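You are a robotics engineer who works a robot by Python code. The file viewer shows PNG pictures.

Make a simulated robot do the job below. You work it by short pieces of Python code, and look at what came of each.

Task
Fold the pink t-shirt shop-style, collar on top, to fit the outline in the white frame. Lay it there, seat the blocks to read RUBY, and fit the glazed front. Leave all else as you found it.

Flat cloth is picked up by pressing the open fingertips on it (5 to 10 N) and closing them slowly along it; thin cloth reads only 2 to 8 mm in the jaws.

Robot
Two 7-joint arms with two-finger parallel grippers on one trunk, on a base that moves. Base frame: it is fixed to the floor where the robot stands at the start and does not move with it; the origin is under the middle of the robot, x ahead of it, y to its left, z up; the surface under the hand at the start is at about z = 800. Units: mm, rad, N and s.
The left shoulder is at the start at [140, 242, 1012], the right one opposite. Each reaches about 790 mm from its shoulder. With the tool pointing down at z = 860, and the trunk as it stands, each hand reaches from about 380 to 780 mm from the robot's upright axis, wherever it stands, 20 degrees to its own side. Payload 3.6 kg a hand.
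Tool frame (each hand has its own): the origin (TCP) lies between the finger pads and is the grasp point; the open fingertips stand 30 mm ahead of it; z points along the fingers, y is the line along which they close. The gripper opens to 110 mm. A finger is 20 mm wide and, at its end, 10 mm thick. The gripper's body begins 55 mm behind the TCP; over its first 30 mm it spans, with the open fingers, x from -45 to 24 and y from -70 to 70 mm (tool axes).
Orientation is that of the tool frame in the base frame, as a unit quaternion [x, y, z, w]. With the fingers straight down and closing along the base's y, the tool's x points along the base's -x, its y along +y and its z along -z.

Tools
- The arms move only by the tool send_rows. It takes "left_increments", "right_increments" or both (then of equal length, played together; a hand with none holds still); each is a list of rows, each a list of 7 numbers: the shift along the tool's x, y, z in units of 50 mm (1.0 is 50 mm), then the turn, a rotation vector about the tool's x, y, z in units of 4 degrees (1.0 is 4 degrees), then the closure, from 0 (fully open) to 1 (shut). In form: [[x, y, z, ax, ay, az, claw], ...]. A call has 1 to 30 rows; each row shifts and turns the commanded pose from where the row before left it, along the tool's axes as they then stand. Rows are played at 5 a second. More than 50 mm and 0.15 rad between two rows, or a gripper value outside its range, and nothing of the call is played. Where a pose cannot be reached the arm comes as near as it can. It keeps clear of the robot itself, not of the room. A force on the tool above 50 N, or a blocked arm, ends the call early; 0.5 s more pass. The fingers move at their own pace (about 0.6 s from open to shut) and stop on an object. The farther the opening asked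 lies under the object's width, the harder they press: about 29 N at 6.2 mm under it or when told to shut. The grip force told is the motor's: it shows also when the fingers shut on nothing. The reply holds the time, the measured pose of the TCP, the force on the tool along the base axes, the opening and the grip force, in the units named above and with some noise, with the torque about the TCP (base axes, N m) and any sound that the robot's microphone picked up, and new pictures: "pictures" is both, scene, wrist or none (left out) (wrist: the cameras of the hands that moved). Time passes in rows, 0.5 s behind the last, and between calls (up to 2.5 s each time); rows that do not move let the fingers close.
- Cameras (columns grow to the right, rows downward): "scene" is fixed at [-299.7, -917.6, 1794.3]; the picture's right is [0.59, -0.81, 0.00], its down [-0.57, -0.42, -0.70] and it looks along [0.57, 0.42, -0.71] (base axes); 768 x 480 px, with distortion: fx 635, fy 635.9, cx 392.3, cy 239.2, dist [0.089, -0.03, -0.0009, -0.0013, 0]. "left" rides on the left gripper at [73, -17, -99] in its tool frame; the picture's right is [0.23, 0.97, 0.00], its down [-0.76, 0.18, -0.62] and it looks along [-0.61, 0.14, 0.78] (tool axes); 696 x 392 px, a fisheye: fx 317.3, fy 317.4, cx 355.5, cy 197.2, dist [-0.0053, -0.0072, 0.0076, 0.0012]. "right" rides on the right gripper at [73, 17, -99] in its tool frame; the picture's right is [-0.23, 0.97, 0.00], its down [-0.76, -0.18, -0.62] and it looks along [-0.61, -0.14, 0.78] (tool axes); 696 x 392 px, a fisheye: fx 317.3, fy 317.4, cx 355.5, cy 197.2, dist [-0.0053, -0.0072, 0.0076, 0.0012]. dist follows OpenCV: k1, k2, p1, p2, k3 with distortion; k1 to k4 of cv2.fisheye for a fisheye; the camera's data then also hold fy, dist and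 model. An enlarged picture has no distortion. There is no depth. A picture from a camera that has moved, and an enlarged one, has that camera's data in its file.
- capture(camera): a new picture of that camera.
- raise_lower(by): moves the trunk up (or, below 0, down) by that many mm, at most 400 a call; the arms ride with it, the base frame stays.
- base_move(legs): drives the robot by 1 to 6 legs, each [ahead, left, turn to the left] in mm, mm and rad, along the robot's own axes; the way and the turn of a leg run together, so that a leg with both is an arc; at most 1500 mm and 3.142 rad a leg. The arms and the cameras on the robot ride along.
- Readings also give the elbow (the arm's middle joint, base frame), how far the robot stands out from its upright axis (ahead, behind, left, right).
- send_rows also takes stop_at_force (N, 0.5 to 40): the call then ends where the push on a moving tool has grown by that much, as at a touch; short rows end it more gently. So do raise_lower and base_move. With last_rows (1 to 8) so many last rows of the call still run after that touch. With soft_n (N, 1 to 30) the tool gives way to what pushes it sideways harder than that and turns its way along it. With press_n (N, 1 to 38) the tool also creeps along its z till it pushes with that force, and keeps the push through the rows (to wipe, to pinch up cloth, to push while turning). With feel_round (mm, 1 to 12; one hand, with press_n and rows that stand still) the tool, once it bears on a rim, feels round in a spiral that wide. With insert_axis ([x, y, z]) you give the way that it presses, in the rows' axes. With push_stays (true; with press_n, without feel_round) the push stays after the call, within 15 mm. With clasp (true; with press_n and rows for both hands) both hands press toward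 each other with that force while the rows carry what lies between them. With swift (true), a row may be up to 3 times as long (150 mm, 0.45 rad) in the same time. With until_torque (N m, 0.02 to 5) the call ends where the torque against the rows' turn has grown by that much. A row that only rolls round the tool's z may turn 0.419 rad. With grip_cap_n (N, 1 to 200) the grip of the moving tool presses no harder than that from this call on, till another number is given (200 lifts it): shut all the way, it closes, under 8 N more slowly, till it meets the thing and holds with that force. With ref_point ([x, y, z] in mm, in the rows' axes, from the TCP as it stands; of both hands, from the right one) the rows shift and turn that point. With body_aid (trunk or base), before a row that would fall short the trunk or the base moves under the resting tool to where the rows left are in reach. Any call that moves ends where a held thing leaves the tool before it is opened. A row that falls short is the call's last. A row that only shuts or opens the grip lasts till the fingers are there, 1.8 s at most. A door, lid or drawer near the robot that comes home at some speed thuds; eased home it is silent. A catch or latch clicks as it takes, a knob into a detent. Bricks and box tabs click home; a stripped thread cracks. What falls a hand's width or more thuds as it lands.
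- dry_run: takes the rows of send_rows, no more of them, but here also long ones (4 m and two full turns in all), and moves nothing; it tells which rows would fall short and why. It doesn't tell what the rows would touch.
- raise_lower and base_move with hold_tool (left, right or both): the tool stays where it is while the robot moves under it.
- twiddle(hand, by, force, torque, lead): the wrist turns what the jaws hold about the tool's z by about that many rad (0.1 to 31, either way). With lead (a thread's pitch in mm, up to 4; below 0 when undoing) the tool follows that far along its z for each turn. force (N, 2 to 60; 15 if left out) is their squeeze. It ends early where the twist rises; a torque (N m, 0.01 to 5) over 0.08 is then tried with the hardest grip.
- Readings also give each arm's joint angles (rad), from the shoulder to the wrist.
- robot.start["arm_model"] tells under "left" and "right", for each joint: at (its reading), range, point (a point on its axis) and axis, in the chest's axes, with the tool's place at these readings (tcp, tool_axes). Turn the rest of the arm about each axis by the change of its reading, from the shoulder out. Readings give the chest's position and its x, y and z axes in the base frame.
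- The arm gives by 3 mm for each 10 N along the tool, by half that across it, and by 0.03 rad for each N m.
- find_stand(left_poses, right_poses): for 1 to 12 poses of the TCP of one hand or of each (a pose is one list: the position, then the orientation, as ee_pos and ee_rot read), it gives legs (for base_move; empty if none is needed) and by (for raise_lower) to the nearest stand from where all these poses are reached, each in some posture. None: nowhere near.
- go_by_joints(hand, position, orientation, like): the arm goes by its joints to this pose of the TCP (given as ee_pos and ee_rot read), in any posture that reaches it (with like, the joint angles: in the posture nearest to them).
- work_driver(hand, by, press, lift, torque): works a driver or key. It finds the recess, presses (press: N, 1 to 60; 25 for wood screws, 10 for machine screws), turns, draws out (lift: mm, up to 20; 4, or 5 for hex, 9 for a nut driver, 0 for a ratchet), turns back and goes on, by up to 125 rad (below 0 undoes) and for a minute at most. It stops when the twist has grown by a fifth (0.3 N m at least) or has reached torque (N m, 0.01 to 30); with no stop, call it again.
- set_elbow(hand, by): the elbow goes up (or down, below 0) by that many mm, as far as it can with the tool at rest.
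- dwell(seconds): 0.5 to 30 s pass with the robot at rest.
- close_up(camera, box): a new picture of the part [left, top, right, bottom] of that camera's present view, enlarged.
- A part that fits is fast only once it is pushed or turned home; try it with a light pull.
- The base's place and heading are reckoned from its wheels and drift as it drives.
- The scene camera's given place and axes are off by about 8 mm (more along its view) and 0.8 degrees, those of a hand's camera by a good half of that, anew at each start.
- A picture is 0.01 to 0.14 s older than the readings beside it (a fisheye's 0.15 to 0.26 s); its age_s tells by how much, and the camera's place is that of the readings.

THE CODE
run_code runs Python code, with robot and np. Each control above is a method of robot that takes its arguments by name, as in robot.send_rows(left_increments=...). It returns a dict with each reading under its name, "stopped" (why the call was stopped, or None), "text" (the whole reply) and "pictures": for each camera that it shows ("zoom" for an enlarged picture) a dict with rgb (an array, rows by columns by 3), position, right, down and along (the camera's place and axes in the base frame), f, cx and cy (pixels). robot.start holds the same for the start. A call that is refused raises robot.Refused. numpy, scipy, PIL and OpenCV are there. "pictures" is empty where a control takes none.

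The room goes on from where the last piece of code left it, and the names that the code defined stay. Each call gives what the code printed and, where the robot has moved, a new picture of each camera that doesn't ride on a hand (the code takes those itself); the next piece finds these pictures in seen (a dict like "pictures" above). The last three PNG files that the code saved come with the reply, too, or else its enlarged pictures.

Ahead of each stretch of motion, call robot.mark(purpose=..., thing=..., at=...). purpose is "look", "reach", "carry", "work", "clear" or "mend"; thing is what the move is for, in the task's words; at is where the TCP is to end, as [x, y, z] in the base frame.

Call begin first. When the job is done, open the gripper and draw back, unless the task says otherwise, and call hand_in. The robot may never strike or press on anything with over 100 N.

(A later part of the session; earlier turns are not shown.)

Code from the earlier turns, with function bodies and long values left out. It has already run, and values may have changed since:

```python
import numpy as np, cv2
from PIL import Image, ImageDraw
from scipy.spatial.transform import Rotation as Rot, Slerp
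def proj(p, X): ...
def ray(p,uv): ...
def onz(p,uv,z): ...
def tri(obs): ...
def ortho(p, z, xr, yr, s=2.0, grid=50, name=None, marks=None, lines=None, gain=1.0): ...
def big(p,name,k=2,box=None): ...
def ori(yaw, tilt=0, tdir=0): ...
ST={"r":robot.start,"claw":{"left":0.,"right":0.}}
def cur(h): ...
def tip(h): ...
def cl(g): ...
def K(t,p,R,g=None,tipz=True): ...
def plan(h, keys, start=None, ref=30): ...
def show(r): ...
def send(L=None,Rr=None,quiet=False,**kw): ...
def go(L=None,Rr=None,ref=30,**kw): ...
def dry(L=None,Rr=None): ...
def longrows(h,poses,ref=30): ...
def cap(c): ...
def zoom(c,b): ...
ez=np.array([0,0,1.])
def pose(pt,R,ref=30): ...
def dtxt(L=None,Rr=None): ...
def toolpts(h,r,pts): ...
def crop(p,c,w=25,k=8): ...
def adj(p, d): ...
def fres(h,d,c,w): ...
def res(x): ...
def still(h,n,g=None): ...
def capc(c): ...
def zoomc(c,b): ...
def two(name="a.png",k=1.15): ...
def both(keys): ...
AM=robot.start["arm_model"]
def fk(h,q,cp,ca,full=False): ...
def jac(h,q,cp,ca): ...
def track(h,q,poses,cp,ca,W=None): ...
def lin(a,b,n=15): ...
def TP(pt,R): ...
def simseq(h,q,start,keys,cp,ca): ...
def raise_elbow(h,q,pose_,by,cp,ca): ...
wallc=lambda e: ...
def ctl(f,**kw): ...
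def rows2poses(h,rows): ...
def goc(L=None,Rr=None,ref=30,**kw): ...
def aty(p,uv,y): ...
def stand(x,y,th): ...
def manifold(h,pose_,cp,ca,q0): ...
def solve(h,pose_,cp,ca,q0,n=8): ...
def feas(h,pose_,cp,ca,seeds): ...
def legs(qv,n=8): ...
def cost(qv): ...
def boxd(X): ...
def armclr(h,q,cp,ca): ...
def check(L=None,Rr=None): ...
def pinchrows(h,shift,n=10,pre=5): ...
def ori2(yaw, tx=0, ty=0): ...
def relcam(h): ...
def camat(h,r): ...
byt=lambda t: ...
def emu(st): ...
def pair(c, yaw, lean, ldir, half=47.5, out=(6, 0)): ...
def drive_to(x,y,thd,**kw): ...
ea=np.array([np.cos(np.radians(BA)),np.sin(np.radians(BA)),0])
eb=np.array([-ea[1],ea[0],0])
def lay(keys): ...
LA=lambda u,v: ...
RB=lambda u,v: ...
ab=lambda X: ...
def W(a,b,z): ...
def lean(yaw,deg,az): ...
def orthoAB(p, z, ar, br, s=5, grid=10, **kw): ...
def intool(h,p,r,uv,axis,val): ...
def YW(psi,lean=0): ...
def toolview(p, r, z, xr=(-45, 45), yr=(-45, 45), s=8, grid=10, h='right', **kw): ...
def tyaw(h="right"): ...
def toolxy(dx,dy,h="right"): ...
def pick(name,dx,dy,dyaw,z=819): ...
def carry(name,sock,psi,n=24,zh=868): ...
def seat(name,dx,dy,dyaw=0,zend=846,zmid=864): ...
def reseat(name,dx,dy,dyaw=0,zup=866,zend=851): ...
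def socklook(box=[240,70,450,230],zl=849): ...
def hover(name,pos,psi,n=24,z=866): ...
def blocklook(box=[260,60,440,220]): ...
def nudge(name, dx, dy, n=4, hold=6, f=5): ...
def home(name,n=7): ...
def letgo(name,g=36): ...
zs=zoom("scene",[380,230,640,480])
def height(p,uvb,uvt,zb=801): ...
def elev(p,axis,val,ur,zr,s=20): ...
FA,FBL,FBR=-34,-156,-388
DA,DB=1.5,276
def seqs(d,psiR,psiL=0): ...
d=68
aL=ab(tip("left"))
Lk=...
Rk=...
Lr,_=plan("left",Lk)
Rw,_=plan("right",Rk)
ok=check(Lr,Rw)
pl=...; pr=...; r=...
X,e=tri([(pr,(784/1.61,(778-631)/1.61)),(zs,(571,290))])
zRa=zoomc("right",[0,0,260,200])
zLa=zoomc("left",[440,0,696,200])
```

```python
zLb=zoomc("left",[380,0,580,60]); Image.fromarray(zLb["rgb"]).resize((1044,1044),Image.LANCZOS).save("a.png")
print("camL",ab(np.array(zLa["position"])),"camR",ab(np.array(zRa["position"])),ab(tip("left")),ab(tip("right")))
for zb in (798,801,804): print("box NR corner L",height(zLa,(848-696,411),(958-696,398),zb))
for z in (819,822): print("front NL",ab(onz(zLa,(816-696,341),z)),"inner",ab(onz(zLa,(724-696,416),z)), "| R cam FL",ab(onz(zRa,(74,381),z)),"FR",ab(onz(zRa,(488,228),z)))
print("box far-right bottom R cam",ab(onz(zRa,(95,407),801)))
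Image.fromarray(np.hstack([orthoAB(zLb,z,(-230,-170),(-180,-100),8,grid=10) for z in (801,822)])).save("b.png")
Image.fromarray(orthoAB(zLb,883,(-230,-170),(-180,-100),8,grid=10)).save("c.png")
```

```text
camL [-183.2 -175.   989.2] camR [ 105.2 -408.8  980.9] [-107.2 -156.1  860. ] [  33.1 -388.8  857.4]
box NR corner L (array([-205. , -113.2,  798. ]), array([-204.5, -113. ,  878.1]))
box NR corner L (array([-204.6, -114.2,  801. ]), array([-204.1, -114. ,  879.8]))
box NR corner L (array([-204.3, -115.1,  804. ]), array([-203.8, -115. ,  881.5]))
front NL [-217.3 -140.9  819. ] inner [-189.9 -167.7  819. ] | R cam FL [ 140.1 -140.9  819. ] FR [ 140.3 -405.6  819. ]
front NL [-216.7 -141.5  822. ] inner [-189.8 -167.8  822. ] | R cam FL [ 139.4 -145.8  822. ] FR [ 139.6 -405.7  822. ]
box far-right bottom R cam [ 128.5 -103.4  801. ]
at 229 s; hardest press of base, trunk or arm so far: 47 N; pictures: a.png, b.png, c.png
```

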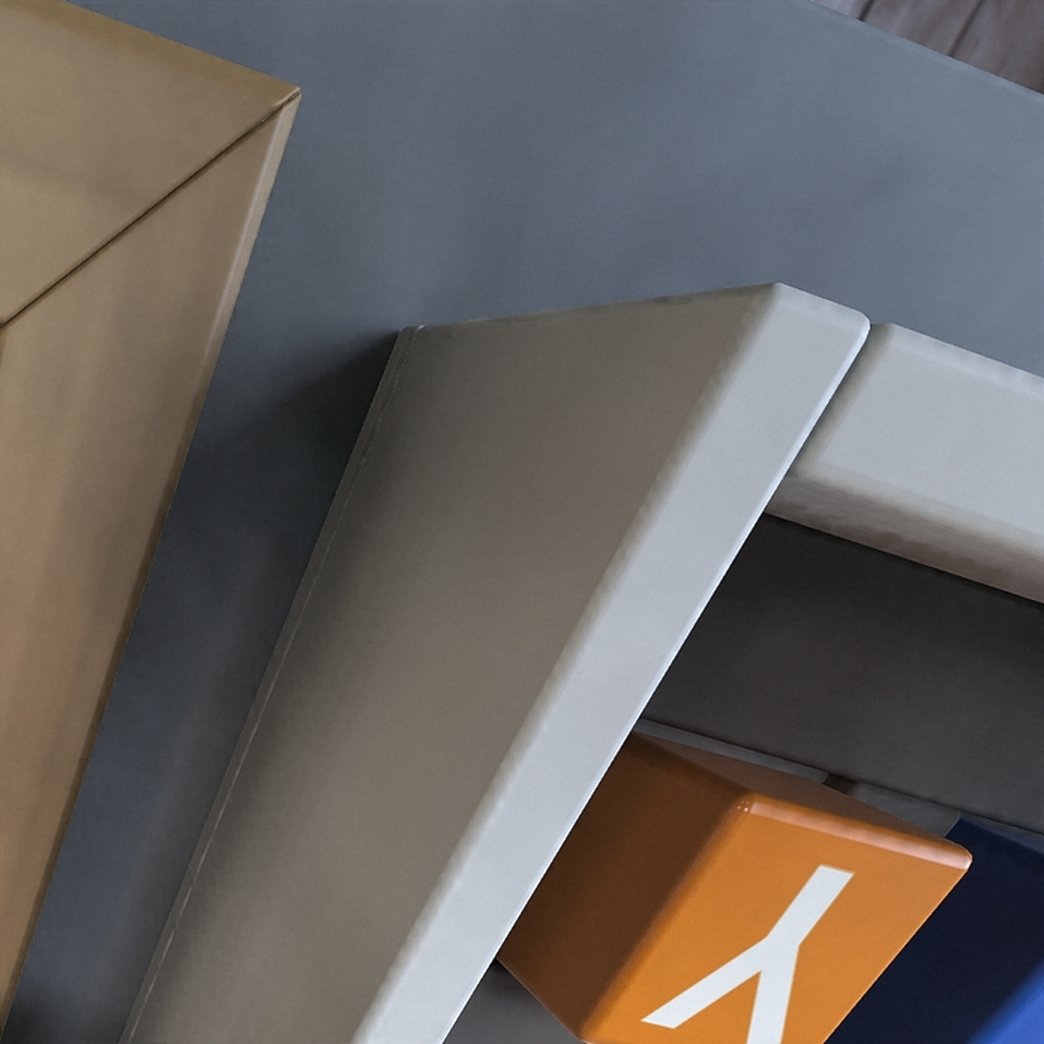

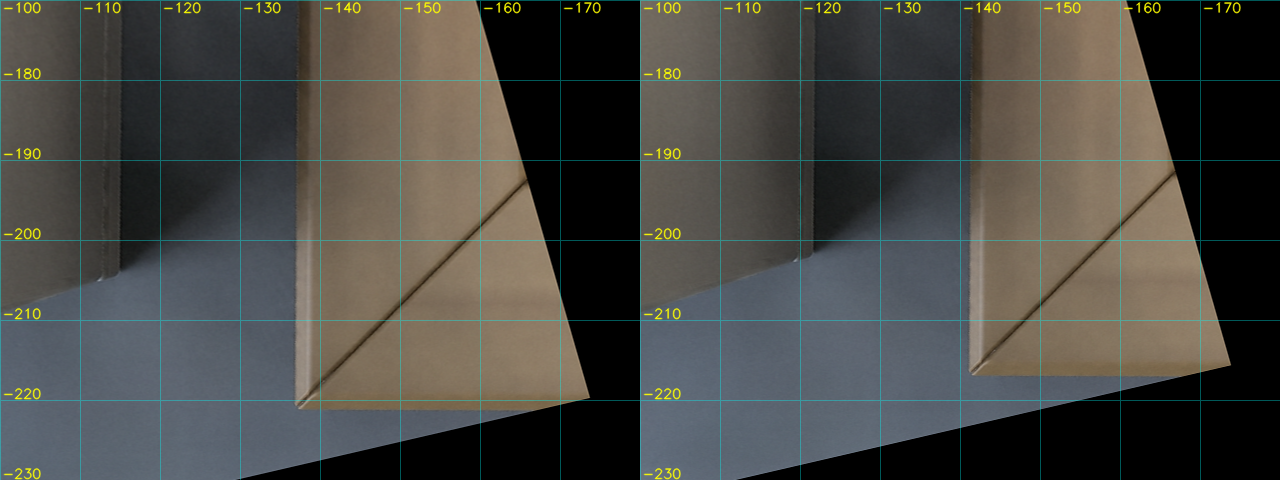

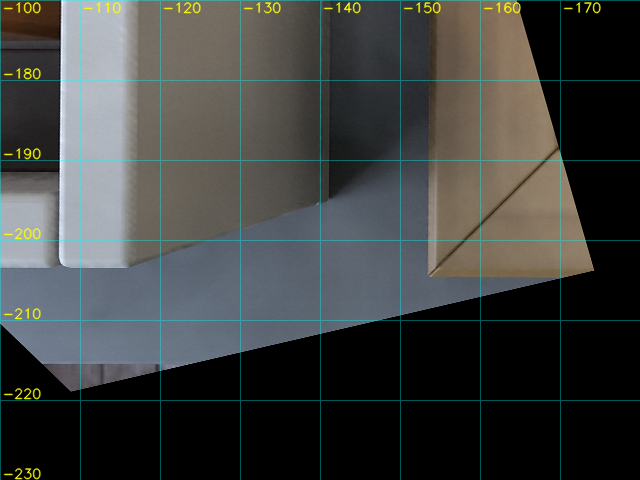

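```python
gL=(-108.5,-155.5); gR=(33.1,-392.6)
robot.mark(purpose="reach",thing="glazed front",at=[float(x) for x in W(*gR,842)])
r=goc([(4,W(*gL,830),YW(0),40)],[(4,W(*gR,830),YW(180),42)],quiet=True)
r=goc([(5,W(*gL,810.5),YW(0),40)],[(5,W(*gR,810.5),YW(180),42)],stop_at_force=3)
print(ab(tip("left")),ab(tip("right")))
zL=zoomc("left",[250,40,470,260]); zR=zoomc("right",[250,40,470,260])
Image.fromarray(np.hstack([zL["rgb"],zR["rgb"]])).save("a.png")
Image.fromarray(np.hstack([toolview(zL,r,821,(-70,30),(-50,50),7,h="left"),toolview(zR,r,821,(-70,30),(-50,50),7)])).save("b.png")
```

```text
every row is in reach
  left wall 638 box 112 elbow zmin 1132 end [ 267.5 -278.2 1132.2] q [2.37, -0.37, -1.76, 1.58, 2.44, -1.47, 1.86] err 0
  right wall 1353 box 173 elbow zmin 1015 end [ 193.5 -985.7 1015.1] q [1.96, 1.73, -1.48, 2.21, 2.35, -2.08, -1.55] err 0
every row is in reach
  left wall 640 box 93 elbow zmin 1122 end [ 271.3 -280.6 1121.6] q [2.33, -0.38, -1.79, 1.58, 2.39, -1.43, 1.86] err 0
  right wall 1355 box 173 elbow zmin 1014 end [ 191.7 -986.1 1014.3] q [1.93, 1.74, -1.53, 2.22, 2.26, -1.99, -1.6] err 0
left tip [ 303.2 -553.9  810.4] rv [ 0.   0.2 -6.2] F [-0.2, -0.2, 0.1] gap 40.6 gf 0.0 q [2.332, -0.386, -1.791, 1.578, 2.4, -1.436, 1.854]
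right tip [ 417.  -805.2  811. ] rv [ -0.2  -0.  173.7] F [-0.2, 0.4, -0.1] gap 41.2 gf 0.1 q [1.923, 1.74, -1.515, 2.225, 2.262, -1.986, -1.599]
t 232.2 stopped: None | ["left joints allow a turn about the tool's z of: [5.585, -1.222]", "right joints allow a turn about the tool's z of: [4.712, -1.396]", 'hardest press of base, trunk or arm so far: 47 N', 'stops so far: 1'] [36.3, -454.3, 1019.8] [-79.0, -488.3, 0.297]
[-107.4 -155.6  810.4] [  33.3 -392.9  811. ]
at 232 s; hardest press of base, trunk or arm so far: 47 N; pictures: scene, a.png, b.png
```

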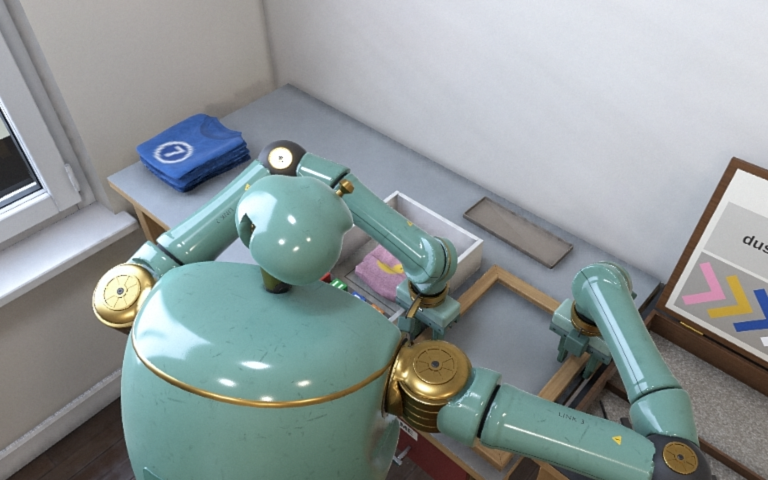

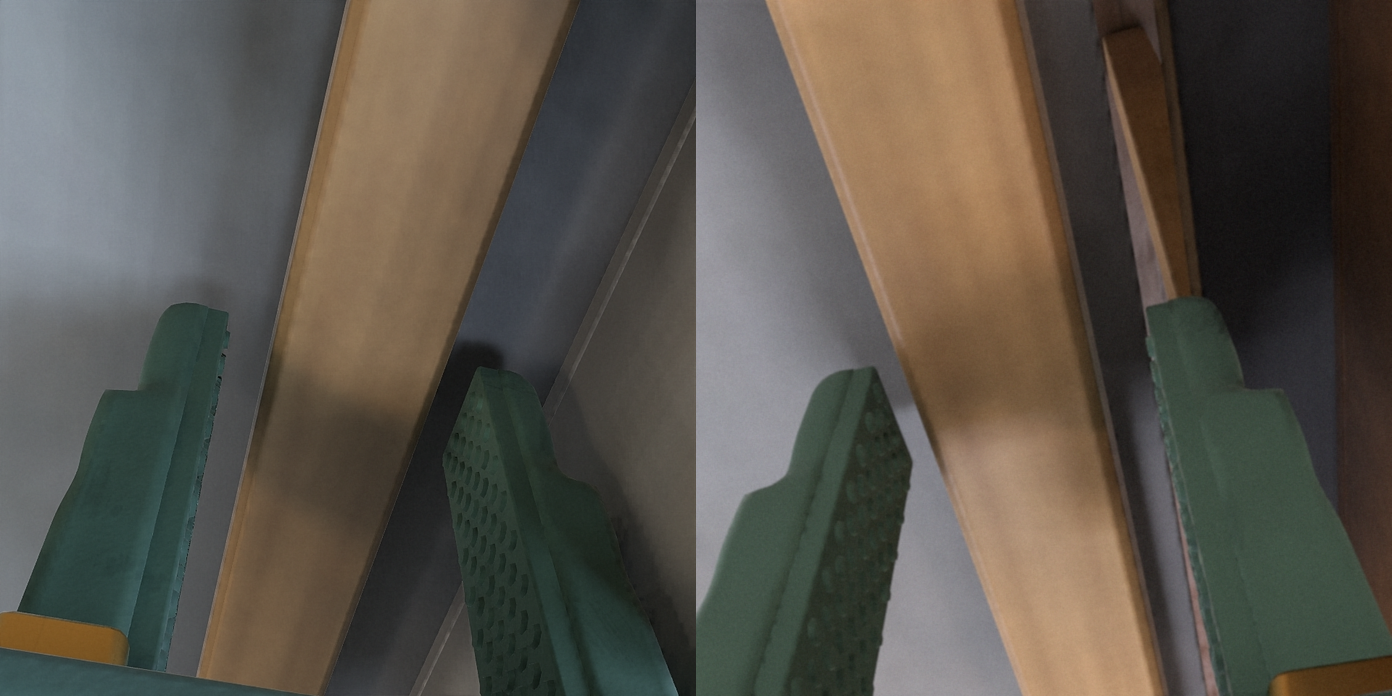

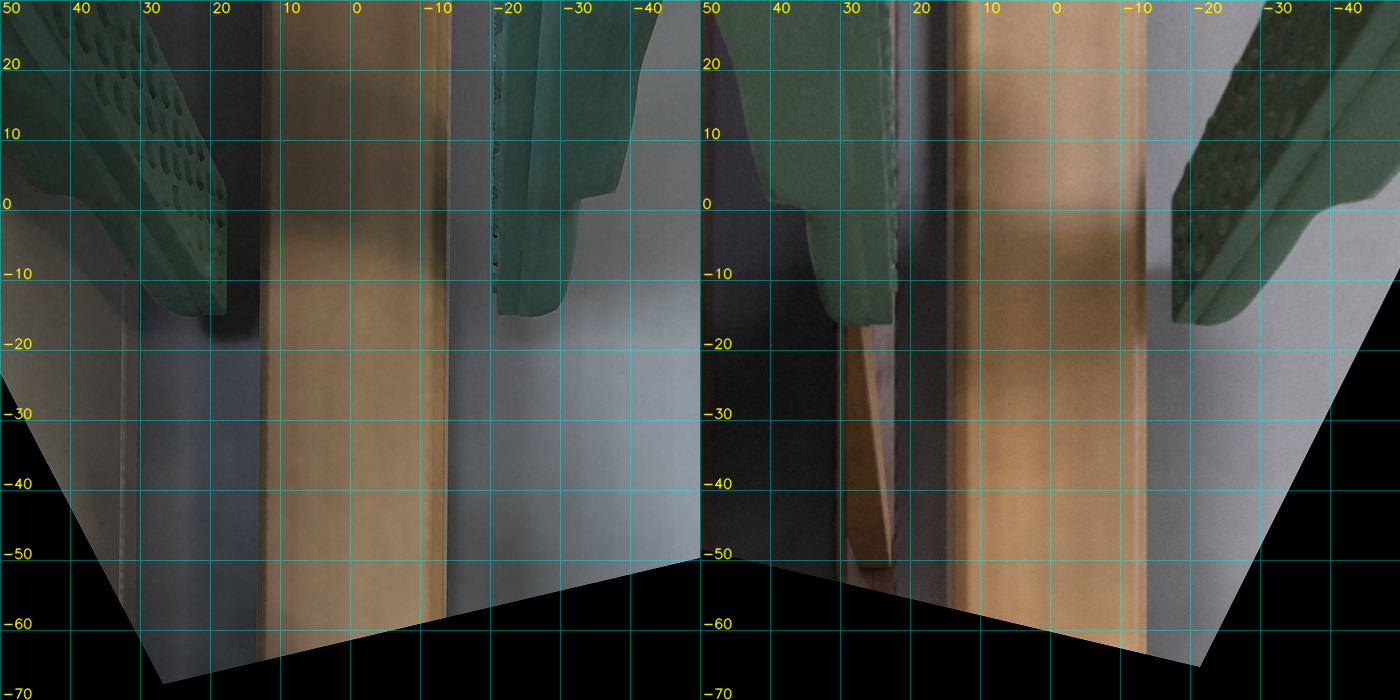

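```python
cL,cR=ST["claw"]["left"],ST["claw"]["right"]
robot.mark(purpose="reach",thing="glazed front",at=[float(x) for x in W(*gR,839)])
r=send([[0,0,0,0,0,0,cL]]*6,[[0,0,0,0,0,0,cR]]*6,press_n=3)
print(ab(tip("left")),ab(tip("right")),r["left_mean force"],r["right_mean force"])
```

```text
left tip [ 302.5 -553.7  807.6] rv [-0.1  0.3 -6.2] F [-0.8, 0.0, 3.3] gap 40.6 gf 0.4 q [2.325, -0.386, -1.794, 1.58, 2.391, -1.429, 1.854]
right tip [ 416.6 -804.8  810.7] rv [ -0.3  -0.2 173.7] F [1.8, 0.9, 3.9] gap 41.5 gf 0.8 q [1.922, 1.742, -1.517, 2.225, 2.258, -1.981, -1.604]
t 233.5 stopped: None | ["left joints allow a turn about the tool's z of: [5.585, -1.222]", "right joints allow a turn about the tool's z of: [4.712, -1.396]", 'hardest press of base, trunk or arm so far: 47 N', 'stops so far: 1'] [35.9, -454.0, 1020.0] [-79.0, -488.2, 0.297]
[-108.1 -155.4  807.6] [  32.9 -392.6  810.7] [-0.49, 0.08, 1.42] [-0.21, -0.44, 2.63]
at 234 s; hardest press of base, trunk or arm so far: 47 N; pictures: scene
```

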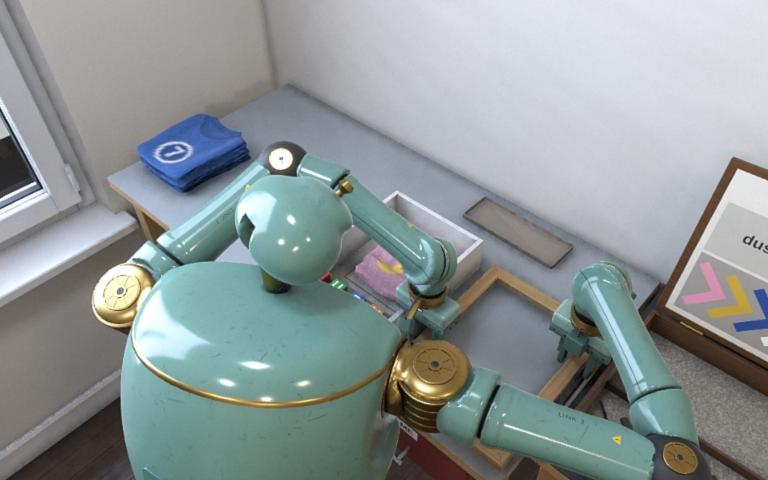

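```python
def both(keys,g=None,**kw):
    # keys: (row, da, db, dz) common shift of both hands from where they stand
    tL,tR=tip("left"),tip("right"); RL,RR=cur("left")[1],cur("right")[1]
    S=lambda k:ea*k[1]+eb*k[2]+ez*k[3]
    return goc([(k[0],tL+S(k),RL,g) for k in keys],[(k[0],tR+S(k),RR,g) for k in keys],**kw)
cg=cl(17)
r=send([[0,0,-1.3/50,0,0,0,cL]]+[[0,0,0,0,0,0,cL+(cg-cL)*u] for u in (.33,.66,1,1,1)],[[0,0,-1.3/50,0,0,0,cR]]+[[0,0,0,0,0,0,cR+(cg-cR)*u] for u in (.33,.66,1,1,1)])
G0=(ab(tip("left")),ab(tip("right"))); print(G0)
if 24<r["left_finger_gap"]<30 and 24<r["right_finger_gap"]<30:
    robot.mark(purpose="carry",thing="glazed front",at=[float(x) for x in W(gR[0],gR[1]+277,914)])
    r=both([(3,0,0,12),(11,0,0,102)])
    if r:
        print(ab(tip("left")),ab(tip("right")),r["left_moment"],r["right_moment"],r["left_elbow"],r["right_elbow"]); pl,pr=two()
```

```text
left tip [ 302.9 -553.9  808.1] rv [-0.1  0.3 -6.4] F [0.8, -3.0, 0.0] gap 27.8 gf 28.7 q [2.325, -0.386, -1.792, 1.58, 2.393, -1.431, 1.852]
right tip [ 416.1 -804.2  810.8] rv [  0.5  -0.  173.6] F [0.1, 3.9, 1.4] gap 27.8 gf 28.9 q [1.918, 1.737, -1.511, 2.224, 2.271, -1.99, -1.593]
t 235.1 stopped: None | ["left joints allow a turn about the tool's z of: [5.585, -1.222]", "right joints allow a turn about the tool's z of: [4.712, -1.396]", 'hardest press of base, trunk or arm so far: 47 N', 'stops so far: 1'] [36.4, -454.2, 1019.8] [-79.0, -488.3, 0.297]
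(array([-107.6, -155.7,  808.1]), array([  32.3, -392. ,  810.8]))
every row is in reach
  left wall 636 box 93 elbow zmin 1120 end [ 249.4 -272.3 1170.9] q [2.5, -0.33, -1.63, 1.5, 2.65, -1.64, 1.84] err 0
  right wall 1347 box 172 elbow zmin 1015 end [ 214.5 -979.8 1024.3] q [1.96, 1.65, -1.19, 2.14, 2.81, -2.52, -1.21] err 0
left tip [ 302.7 -554.5  908.8] rv [ 0.3  0.3 -6.4] F [1.2, -5.1, -3.1] gap 27.8 gf 28.6 q [2.506, -0.339, -1.635, 1.499, 2.656, -1.644, 1.847]
right tip [ 415.7 -804.2  912. ] rv [  0.9  -0.3 173.5] F [-1.6, 5.1, -2.4] gap 27.8 gf 28.8 q [1.913, 1.658, -1.145, 2.136, 2.81, -2.506, -1.22]
t 237.8 stopped: None | ["left joints allow a turn about the tool's z of: [5.411, -1.396]", "right joints allow a turn about the tool's z of: [5.411, -1.745]", 'hardest press of base, trunk or arm so far: 47 N', 'stops so far: 1'] [36.5, -454.4, 1019.8] [-79.0, -488.3, 0.297]
[-107.8 -156.3  908.8] [  31.9 -392.   912. ] [0.25, -0.07, -0.09] [-0.12, 0.1, -0.06] [248.0, -273.9, 1172.0] [213.1, -980.0, 1025.0]
at 238 s; hardest press of base, trunk or arm so far: 47 N; pictures: scene, a.png
```

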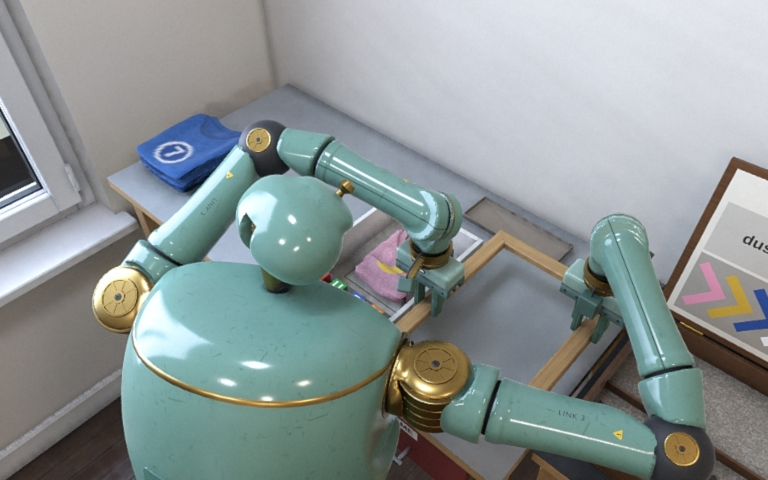

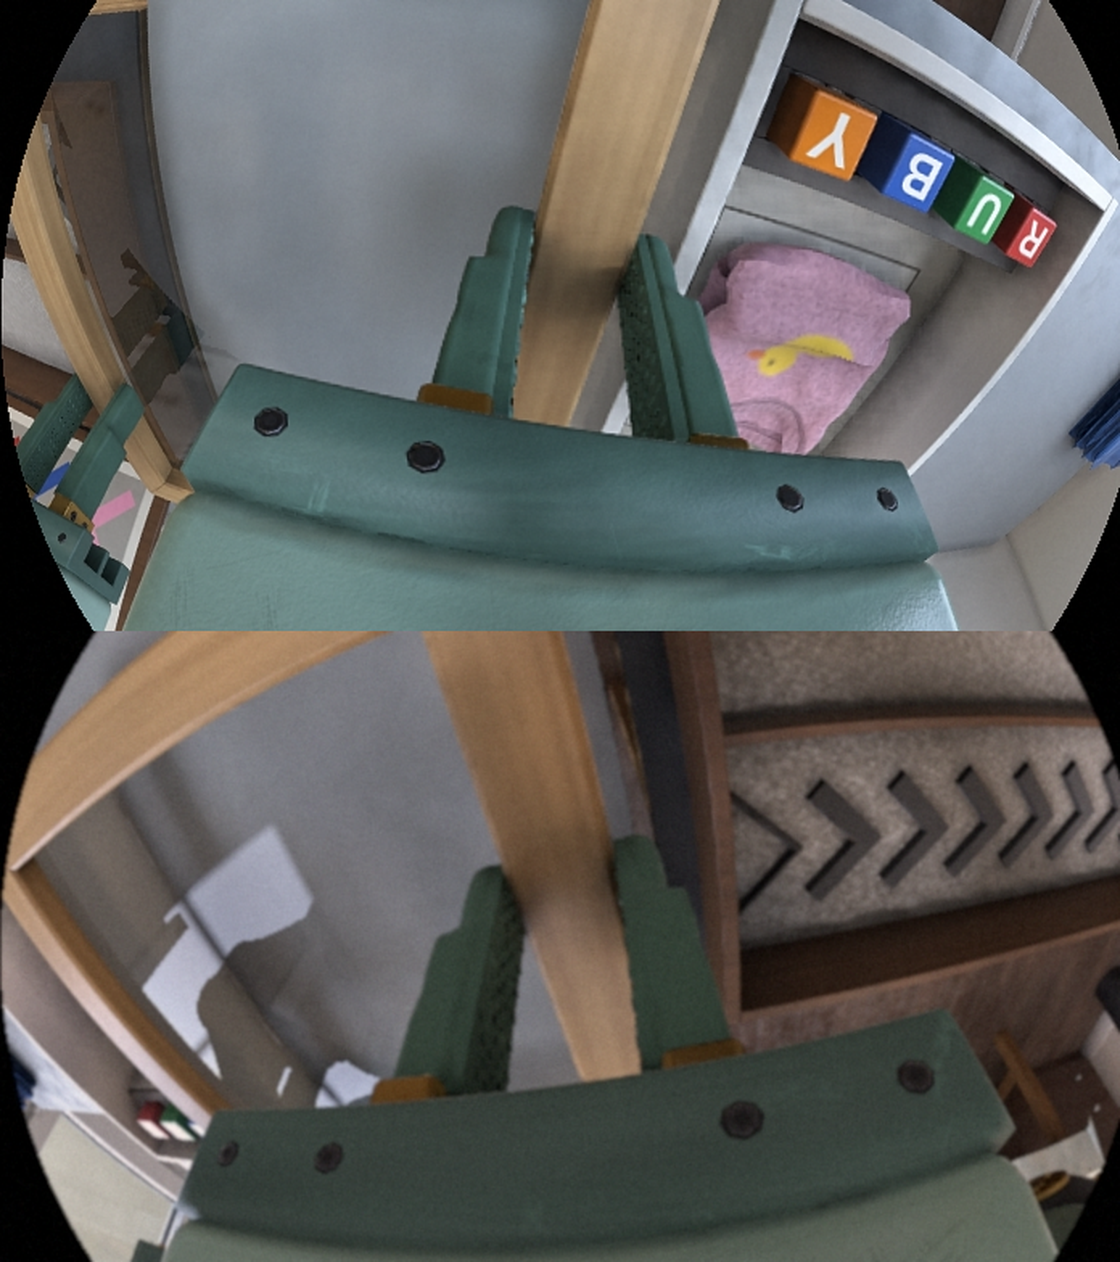

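```python
zLc=zoomc("left",[440,0,696,200]); zLd=zoomc("left",[560,80,696,200])
Image.fromarray(np.hstack([zLc["rgb"],zLd["rgb"]])).save("a.png")
Image.fromarray(orthoAB(zLd,878,(-230,-100),(-140,150),5,grid=10)).save("b.png")
Image.fromarray(orthoAB(zLc,878,(-330,-100),(-240,150),3,grid=20)).save("c.png")
print(ab(np.array(zLc["position"])))
```

```text
[-182.6 -175.7 1038.7]
at 238 s; hardest press of base, trunk or arm so far: 47 N; pictures: a.png, b.png, c.png
```

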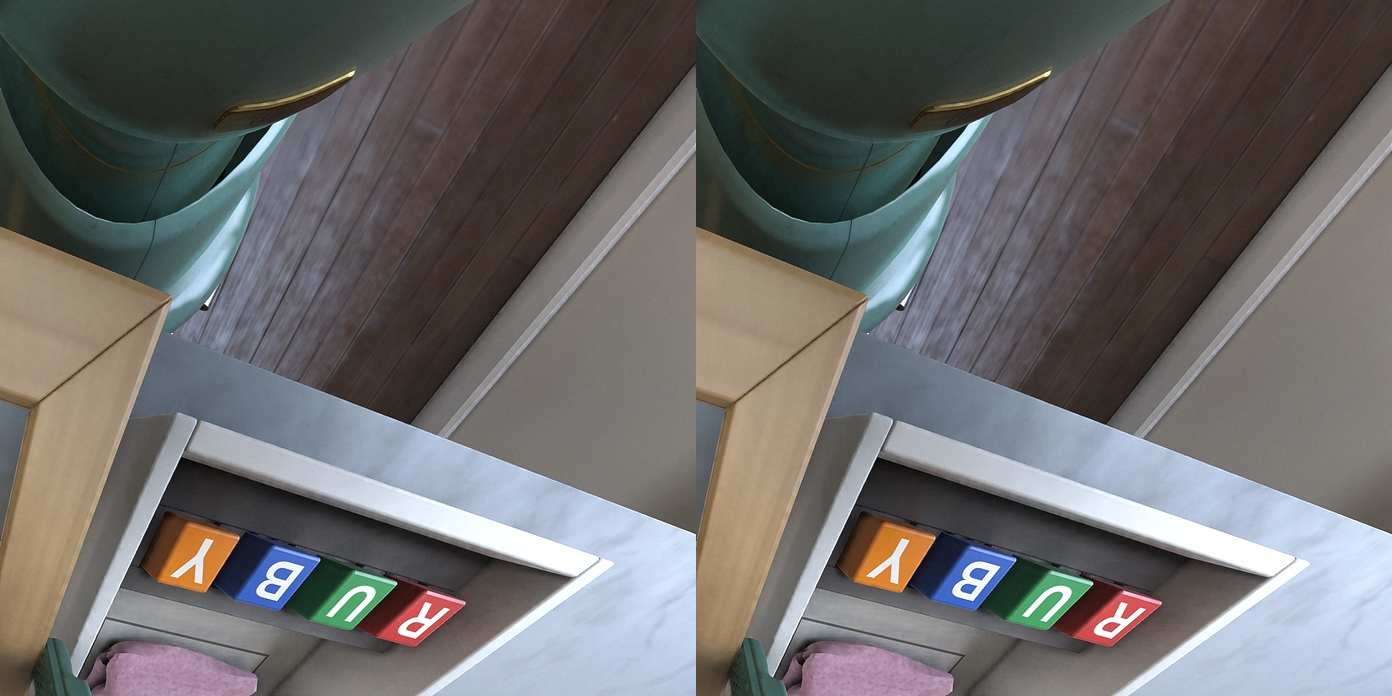

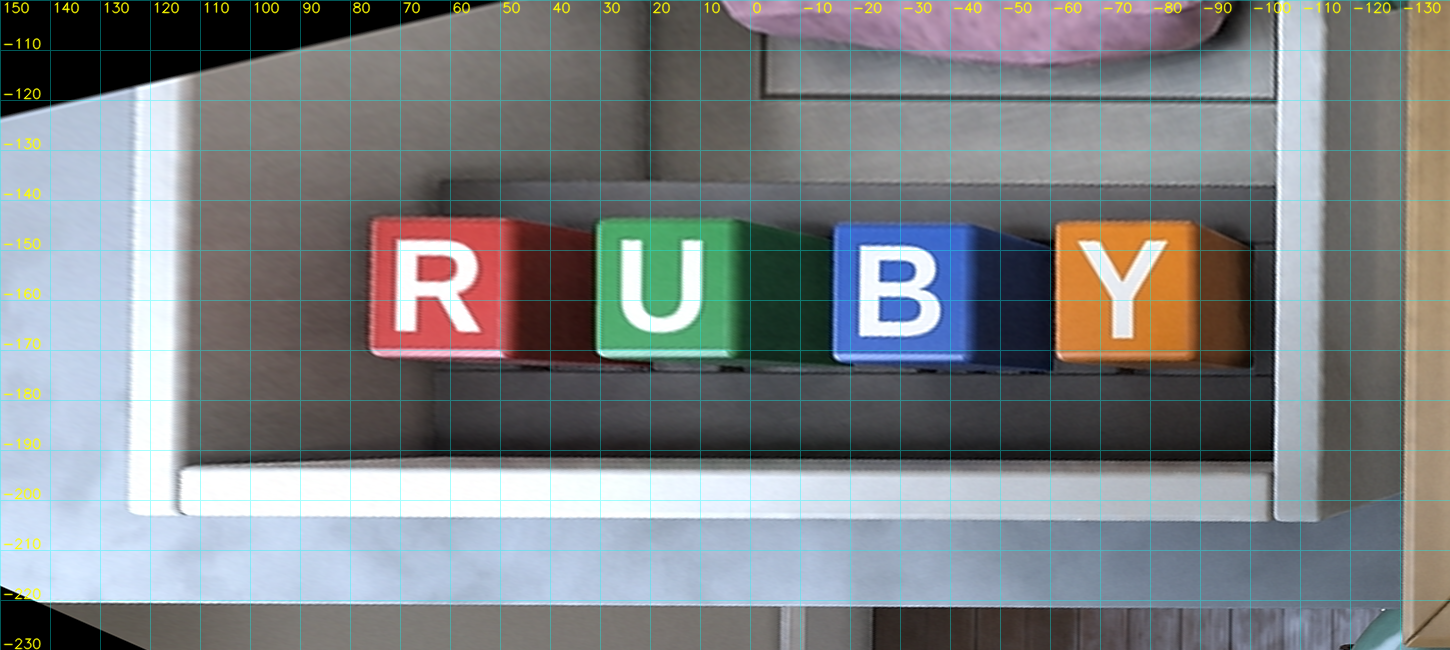

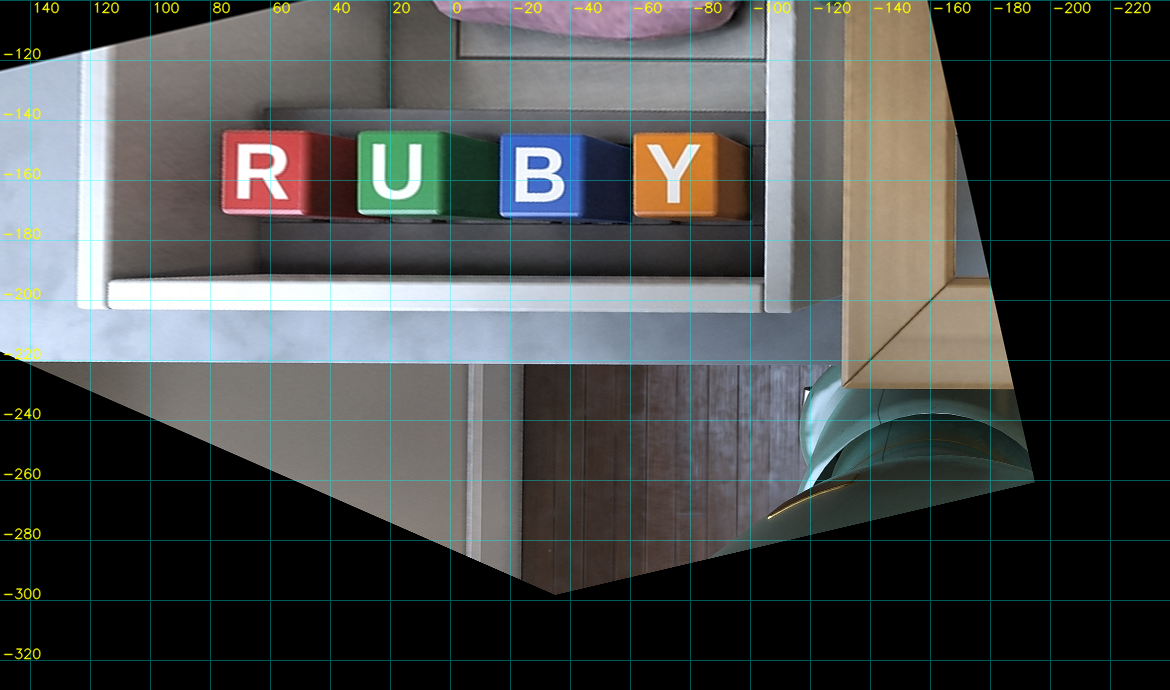

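```python
tL=ab(tip("left")); 
r=both([(15,0.5,271,0),(19,0.5,277,-13)])
if r:
    print(ab(tip("left")),ab(tip("right")),r["left_moment"],r["right_moment"],r["left_elbow"],r["right_elbow"]); pl,pr=two()
    zL1=zoomc("left",[0,0,260,200]); zR1=zoomc("right",[0,0,260,200])
    Image.fromarray(np.hstack([zL1["rgb"],zR1["rgb"]])).save("b.png")
    s5=zoom("scene",[320,150,500,330]); Image.fromarray(s5["rgb"]).resize((1536,960),Image.LANCZOS).save("c.png")
```

```text
every row is in reach
  left wall 396 box 175 elbow zmin 1142 end [ 197.3  -27.3 1142.4] q [2.39, 0.49, -1.76, 2.01, 2.51, -1.74, 1.59] err 0
  right wall 1150 box 164 elbow zmin 1025 end [ 411.8 -802.4 1028.6] q [1.94, 0.78, -1.25, 2.0, 2.64, -2.38, -0.59] err 0
left tip [ 332.8 -280.1  895.4] rv [-0.5  0.2 -6.5] F [1.7, -8.2, -1.8] gap 27.8 gf 28.5 q [2.4, 0.496, -1.758, 2.023, 2.512, -1.723, 1.578]
right tip [ 446.4 -527.9  898. ] rv [  0.7  -0.2 173.3] F [-2.0, 8.3, -4.0] gap 27.8 gf 28.2 q [2.011, 0.792, -1.333, 2.005, 2.609, -2.288, -0.649]
t 242.0 stopped: None | ["left joints allow a turn about the tool's z of: [5.411, -2.094]", "right joints allow a turn about the tool's z of: [4.538, -2.618]", 'hardest press of base, trunk or arm so far: 47 N', 'stops so far: 1'] [37.0, -453.9, 1018.8] [-79.0, -488.2, 0.297]
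[-108.   119.7  895.4] [  32.1 -114.1  898. ] [-0.15, -0.24, -0.28] [-0.08, 0.11, -0.15] [194.8, -24.8, 1142.1] [409.2, -805.0, 1042.9]
at 242 s; hardest press of base, trunk or arm so far: 47 N; pictures: scene, a.png, b.png, c.png
```

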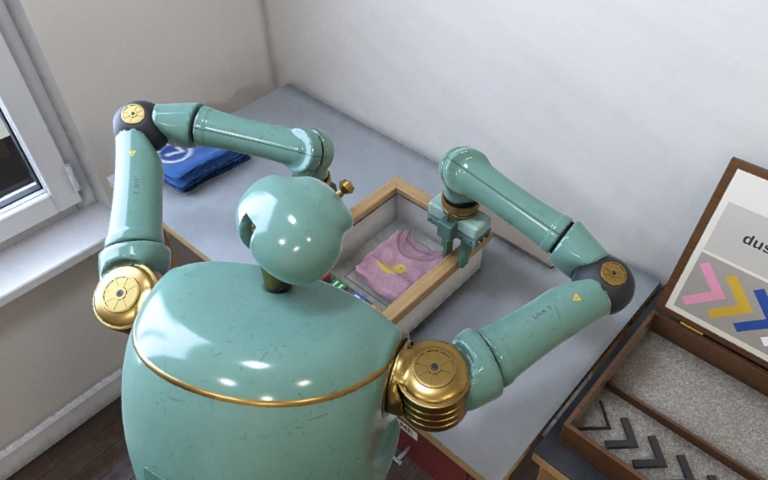

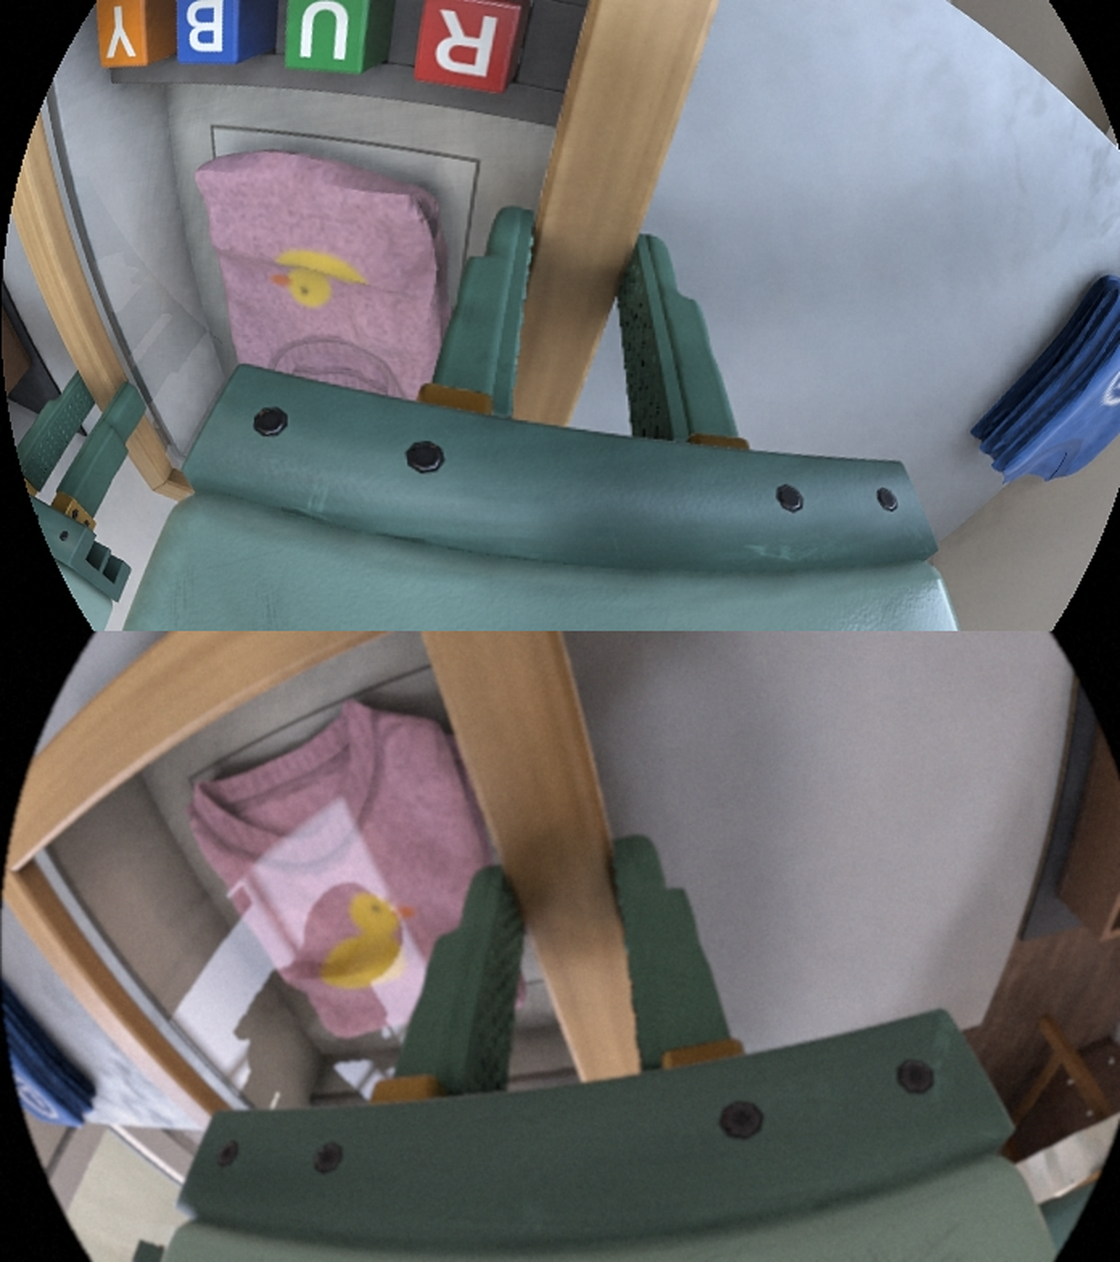

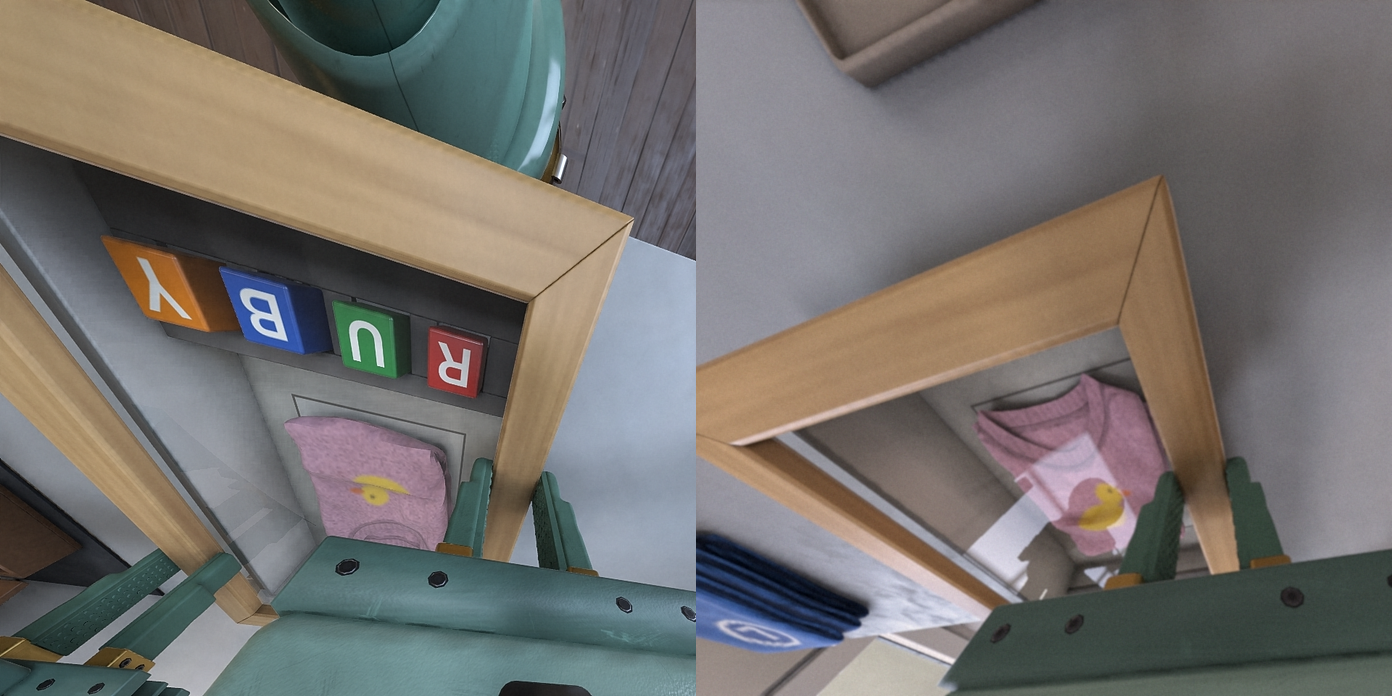

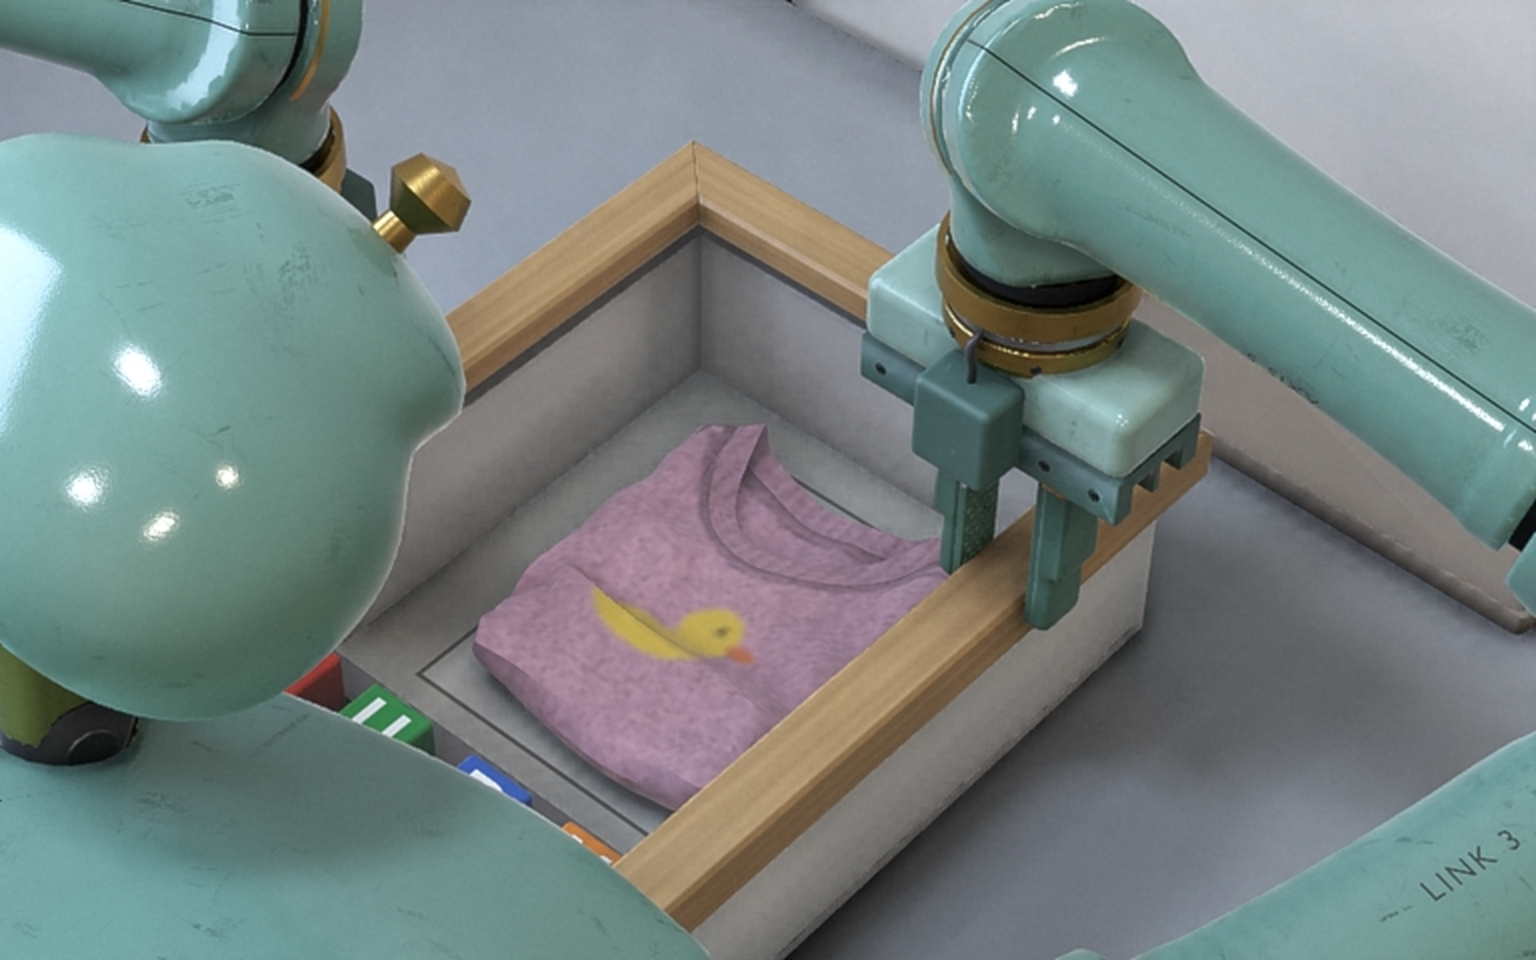

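```python
print(ab(np.array(zL1["position"])),ab(np.array(zR1["position"])))
Image.fromarray(np.vstack([orthoAB(zL1,z,(-225,-120),(-140,150),4.5,grid=10) for z in (904.5,871)])).save("a.png")
Image.fromarray(np.hstack([orthoAB(zL1,z,(-140,140),(-140,-60),4.5,grid=10) for z in (904.5,878,803)])).save("b.png")
Image.fromarray(np.vstack([orthoAB(zR1,z,(60,150),(-140,150),4.5,grid=10) for z in (907.5,881,806)])).save("c.png")
```

```text
[-183.2  102.5 1025.2] [ 105.7 -134.7 1020.5]
at 242 s; hardest press of base, trunk or arm so far: 47 N; pictures: a.png, b.png, c.png
```

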